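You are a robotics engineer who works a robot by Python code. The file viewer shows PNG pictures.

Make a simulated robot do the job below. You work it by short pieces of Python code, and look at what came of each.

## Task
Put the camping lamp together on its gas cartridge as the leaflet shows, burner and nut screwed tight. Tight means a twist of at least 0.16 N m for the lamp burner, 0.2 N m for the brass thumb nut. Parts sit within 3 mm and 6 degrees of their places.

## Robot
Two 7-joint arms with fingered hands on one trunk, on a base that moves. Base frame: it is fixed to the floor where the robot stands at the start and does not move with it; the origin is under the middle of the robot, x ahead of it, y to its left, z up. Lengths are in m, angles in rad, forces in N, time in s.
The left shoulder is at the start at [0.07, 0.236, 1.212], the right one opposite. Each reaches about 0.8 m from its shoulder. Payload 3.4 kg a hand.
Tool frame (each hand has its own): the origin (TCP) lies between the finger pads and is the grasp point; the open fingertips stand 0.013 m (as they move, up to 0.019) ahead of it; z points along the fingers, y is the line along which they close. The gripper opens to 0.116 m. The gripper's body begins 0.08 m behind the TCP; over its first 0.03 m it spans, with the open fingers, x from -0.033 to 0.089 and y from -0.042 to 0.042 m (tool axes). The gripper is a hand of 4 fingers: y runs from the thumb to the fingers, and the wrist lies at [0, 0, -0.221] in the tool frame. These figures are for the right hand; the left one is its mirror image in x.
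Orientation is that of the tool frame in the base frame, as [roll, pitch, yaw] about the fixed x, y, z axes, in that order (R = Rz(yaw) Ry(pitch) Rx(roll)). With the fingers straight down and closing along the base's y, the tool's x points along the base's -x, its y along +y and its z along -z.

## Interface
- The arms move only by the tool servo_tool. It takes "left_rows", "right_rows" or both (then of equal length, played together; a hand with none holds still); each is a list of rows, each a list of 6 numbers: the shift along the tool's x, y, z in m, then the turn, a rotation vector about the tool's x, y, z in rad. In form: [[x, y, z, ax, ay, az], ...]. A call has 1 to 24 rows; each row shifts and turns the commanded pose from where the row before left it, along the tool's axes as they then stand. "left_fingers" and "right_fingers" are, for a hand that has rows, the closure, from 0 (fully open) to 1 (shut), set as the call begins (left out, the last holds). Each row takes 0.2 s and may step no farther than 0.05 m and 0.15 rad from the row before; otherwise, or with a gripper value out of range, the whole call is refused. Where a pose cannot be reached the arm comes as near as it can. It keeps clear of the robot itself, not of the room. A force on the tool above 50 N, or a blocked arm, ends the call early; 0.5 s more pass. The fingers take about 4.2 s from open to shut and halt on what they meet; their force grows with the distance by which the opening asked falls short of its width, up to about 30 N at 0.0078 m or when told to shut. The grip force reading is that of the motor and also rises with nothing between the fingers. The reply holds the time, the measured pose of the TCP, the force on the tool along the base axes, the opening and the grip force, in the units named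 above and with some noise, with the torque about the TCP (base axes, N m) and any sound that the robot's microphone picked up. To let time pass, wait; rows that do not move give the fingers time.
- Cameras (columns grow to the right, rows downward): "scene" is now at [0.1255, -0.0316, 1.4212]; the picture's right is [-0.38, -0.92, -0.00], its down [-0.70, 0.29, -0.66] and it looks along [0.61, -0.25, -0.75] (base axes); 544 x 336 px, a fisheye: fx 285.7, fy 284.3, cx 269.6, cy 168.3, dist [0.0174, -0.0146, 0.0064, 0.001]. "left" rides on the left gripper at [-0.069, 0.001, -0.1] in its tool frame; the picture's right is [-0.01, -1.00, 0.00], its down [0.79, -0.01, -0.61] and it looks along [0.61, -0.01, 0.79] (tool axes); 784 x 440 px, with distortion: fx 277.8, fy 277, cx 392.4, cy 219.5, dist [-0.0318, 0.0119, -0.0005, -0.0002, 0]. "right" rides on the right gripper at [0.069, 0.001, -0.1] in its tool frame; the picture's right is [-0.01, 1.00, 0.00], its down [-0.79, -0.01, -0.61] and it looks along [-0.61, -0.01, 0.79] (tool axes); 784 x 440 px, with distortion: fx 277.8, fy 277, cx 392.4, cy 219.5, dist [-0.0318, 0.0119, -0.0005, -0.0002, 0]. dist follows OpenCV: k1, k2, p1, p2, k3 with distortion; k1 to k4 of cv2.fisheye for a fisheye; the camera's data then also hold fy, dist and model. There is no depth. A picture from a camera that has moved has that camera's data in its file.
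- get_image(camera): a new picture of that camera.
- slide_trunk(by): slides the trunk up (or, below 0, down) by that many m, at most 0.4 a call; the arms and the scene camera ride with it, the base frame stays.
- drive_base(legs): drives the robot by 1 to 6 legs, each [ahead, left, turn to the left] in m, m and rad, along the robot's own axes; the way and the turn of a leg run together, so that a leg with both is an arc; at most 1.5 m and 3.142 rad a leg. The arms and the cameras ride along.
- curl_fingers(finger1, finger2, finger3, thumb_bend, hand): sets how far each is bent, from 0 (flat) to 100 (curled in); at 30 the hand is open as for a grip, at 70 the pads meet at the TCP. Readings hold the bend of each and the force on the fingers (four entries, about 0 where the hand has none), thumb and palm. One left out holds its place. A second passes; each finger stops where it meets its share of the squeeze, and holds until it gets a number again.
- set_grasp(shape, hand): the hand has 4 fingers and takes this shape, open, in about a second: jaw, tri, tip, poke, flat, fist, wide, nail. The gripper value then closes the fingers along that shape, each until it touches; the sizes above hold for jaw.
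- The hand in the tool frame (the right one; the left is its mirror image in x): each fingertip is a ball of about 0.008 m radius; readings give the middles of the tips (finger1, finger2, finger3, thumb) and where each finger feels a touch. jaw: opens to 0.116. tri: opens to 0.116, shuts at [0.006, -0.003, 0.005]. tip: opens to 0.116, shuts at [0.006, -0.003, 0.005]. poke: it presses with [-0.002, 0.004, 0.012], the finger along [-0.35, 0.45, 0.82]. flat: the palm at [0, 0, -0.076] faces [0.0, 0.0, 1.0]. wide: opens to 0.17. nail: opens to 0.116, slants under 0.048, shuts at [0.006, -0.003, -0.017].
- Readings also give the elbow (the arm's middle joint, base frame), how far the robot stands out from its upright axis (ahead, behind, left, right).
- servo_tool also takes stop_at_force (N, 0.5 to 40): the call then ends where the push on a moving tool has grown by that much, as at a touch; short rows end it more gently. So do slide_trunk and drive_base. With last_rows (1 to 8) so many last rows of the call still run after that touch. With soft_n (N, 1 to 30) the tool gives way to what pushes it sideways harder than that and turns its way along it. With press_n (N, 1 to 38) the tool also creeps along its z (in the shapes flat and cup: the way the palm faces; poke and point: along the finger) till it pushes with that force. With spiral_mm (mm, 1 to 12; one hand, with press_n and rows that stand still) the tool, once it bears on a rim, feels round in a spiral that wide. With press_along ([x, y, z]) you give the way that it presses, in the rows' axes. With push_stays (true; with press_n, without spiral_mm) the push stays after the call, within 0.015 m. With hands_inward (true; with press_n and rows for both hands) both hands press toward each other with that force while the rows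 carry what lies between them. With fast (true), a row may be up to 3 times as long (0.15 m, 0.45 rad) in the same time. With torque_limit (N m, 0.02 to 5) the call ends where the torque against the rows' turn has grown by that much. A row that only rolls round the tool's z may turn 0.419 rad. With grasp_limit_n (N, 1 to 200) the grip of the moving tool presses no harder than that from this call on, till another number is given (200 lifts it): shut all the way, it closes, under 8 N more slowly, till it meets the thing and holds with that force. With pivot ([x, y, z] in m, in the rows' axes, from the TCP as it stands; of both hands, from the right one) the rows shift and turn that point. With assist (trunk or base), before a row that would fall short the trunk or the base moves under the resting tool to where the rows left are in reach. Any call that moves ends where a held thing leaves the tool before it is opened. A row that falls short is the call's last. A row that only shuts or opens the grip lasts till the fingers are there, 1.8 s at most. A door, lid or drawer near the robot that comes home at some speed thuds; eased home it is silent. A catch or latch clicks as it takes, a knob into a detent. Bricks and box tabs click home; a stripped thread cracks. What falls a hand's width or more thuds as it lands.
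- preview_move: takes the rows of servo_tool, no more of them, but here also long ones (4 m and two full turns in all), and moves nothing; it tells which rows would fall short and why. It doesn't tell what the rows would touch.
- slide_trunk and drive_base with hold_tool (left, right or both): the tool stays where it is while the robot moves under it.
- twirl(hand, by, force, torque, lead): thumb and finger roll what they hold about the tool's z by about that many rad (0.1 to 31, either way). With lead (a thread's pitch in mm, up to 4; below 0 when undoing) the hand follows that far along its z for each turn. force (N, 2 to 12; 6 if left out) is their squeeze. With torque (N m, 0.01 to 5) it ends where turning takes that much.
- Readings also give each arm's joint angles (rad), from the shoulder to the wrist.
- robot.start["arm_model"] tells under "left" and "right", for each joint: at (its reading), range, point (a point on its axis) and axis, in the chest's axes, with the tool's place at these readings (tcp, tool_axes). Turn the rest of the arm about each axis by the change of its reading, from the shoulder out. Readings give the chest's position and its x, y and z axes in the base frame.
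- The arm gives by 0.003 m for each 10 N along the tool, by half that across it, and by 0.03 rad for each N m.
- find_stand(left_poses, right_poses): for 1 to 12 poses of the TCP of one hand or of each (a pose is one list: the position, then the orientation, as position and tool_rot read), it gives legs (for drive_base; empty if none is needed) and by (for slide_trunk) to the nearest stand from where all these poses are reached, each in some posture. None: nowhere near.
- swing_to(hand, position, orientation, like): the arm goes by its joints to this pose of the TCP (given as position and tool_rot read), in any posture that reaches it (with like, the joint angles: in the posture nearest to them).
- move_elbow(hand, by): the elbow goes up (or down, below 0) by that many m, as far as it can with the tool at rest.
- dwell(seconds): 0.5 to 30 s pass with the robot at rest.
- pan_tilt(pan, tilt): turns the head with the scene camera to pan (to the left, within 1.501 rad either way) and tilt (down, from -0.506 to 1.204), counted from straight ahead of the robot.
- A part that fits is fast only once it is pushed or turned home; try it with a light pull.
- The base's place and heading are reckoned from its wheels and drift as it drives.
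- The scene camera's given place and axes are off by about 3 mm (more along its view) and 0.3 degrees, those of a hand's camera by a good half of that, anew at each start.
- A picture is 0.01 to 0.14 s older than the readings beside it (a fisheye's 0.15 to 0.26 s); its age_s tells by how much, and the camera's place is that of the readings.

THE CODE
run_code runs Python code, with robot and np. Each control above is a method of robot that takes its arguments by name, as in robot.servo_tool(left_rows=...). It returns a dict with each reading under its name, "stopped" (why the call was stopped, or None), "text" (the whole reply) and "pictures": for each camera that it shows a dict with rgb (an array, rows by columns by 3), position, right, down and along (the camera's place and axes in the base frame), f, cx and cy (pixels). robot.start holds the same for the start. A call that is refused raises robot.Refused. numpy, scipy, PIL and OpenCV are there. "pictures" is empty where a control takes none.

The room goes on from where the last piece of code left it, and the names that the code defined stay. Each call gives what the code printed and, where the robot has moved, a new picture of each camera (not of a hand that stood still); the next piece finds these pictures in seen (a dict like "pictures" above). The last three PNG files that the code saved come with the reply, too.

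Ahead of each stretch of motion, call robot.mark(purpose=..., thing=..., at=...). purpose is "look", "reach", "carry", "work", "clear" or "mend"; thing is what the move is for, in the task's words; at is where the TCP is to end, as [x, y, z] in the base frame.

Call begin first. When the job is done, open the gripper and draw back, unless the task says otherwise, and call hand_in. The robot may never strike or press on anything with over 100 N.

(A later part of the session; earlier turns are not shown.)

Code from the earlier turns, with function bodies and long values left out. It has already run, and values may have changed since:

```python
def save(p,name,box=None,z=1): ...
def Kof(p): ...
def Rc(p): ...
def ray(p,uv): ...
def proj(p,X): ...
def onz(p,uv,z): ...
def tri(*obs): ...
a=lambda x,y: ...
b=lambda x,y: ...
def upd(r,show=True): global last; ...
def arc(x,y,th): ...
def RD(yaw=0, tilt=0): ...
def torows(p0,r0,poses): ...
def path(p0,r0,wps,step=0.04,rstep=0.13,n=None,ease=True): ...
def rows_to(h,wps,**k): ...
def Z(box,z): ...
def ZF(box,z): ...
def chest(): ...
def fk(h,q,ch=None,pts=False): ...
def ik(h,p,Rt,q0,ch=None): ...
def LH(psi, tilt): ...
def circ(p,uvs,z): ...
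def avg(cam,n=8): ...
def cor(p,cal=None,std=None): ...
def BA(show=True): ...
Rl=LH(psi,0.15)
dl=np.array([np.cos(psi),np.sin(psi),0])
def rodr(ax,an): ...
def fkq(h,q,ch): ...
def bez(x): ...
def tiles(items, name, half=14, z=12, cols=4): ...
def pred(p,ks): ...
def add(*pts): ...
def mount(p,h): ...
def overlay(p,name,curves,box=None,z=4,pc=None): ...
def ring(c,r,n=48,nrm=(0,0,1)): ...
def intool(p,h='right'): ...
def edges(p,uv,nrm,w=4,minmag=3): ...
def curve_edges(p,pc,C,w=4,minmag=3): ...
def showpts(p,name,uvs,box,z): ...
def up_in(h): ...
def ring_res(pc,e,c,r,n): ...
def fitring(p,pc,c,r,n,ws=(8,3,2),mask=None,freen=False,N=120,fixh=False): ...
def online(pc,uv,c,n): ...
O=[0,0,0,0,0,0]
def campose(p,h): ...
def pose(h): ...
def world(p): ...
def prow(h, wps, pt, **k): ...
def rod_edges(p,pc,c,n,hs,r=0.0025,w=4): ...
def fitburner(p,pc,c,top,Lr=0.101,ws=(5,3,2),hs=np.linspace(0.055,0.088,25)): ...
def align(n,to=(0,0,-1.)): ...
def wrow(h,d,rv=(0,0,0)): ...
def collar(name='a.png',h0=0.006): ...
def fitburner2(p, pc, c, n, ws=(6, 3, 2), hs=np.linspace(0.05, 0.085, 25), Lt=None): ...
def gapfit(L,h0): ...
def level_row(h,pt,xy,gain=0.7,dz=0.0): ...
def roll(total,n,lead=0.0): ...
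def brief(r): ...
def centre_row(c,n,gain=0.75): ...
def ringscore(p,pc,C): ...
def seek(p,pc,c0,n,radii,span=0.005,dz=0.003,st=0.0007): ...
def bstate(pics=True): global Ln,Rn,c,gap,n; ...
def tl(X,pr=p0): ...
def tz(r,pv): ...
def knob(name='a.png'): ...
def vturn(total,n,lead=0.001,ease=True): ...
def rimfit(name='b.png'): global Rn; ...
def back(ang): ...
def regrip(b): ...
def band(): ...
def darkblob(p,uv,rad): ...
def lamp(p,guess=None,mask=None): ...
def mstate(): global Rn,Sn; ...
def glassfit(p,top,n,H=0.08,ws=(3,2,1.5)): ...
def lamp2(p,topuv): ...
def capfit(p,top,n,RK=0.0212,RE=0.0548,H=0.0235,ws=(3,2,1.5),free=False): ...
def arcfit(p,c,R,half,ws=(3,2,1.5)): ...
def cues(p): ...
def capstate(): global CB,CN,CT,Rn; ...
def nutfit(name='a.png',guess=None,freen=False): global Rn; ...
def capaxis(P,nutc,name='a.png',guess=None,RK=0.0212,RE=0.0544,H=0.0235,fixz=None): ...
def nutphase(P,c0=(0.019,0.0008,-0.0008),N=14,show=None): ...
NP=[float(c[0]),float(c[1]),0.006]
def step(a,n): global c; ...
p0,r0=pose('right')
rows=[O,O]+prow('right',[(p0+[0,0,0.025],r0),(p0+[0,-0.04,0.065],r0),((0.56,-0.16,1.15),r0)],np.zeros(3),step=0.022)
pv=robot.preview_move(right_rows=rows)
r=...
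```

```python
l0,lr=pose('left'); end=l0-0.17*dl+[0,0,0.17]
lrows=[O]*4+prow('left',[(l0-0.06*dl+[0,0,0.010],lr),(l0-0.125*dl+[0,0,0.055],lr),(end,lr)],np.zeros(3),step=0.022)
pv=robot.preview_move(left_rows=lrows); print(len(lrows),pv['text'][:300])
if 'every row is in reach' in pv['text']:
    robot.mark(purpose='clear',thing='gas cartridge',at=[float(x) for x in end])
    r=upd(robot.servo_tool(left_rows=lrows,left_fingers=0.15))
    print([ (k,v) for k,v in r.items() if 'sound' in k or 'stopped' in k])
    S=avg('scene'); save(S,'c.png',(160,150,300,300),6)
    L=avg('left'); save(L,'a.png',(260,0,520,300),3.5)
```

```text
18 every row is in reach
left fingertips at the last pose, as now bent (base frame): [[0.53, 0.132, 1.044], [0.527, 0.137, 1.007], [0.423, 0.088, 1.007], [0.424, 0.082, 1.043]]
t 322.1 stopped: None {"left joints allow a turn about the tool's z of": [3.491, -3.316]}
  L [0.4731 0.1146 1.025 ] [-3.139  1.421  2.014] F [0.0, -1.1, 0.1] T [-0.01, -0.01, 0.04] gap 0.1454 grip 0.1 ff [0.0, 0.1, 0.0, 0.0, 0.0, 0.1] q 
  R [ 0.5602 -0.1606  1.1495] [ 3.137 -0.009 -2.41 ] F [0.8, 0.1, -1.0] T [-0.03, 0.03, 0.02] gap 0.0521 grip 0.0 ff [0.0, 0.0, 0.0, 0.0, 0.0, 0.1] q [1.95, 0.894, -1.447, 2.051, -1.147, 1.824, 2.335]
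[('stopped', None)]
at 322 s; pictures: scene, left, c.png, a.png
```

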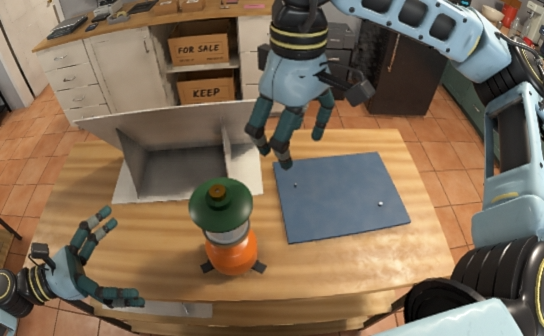

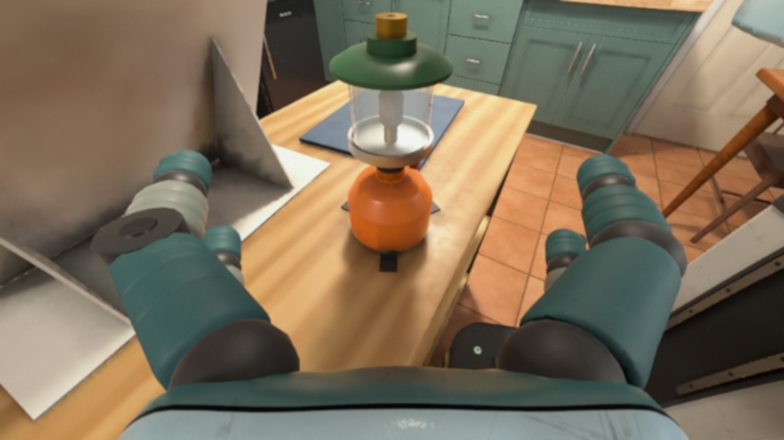

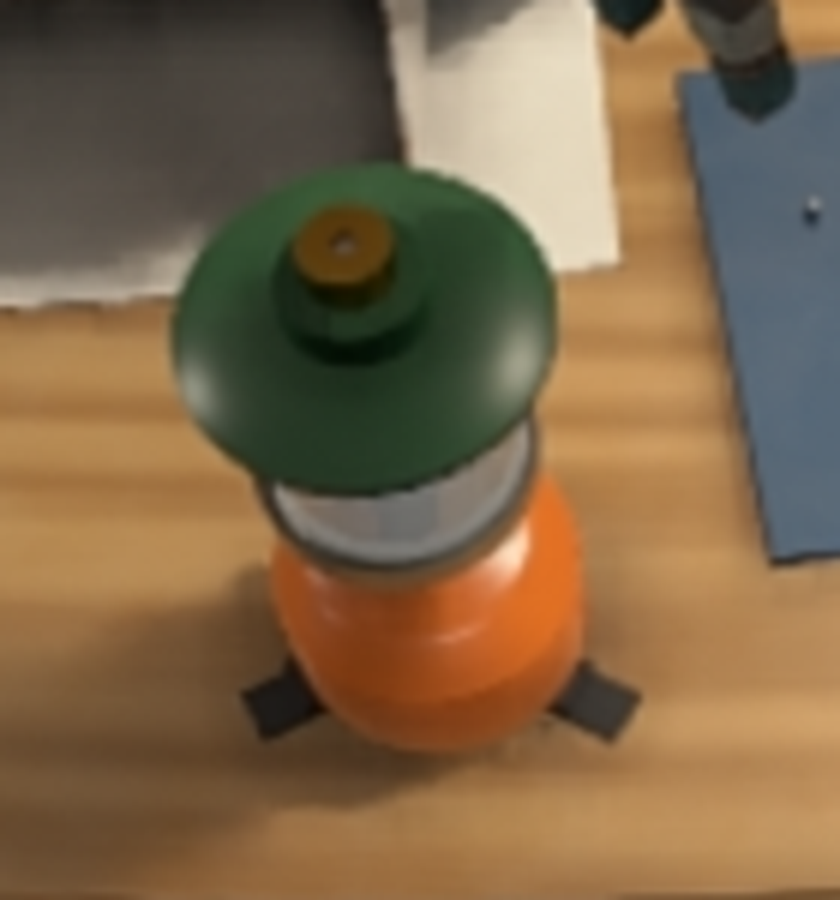

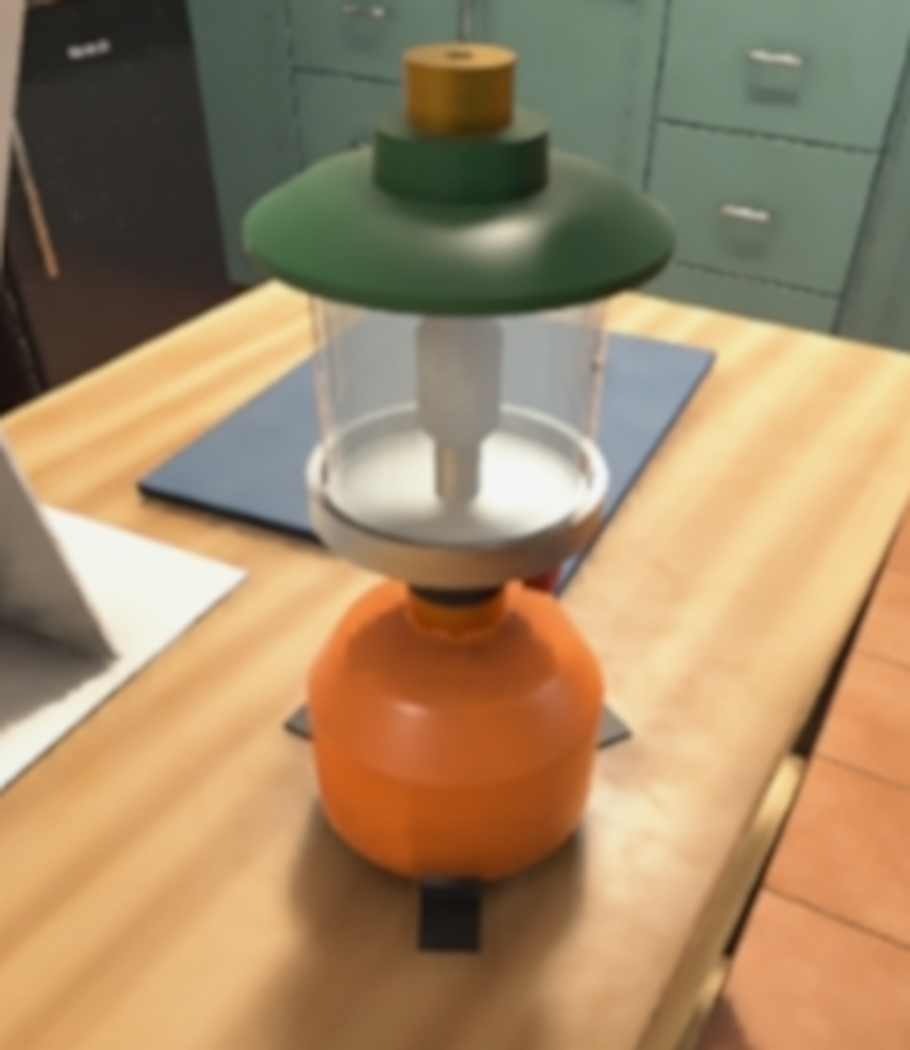

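Request:
hand_in()

```text
Handed in.
```

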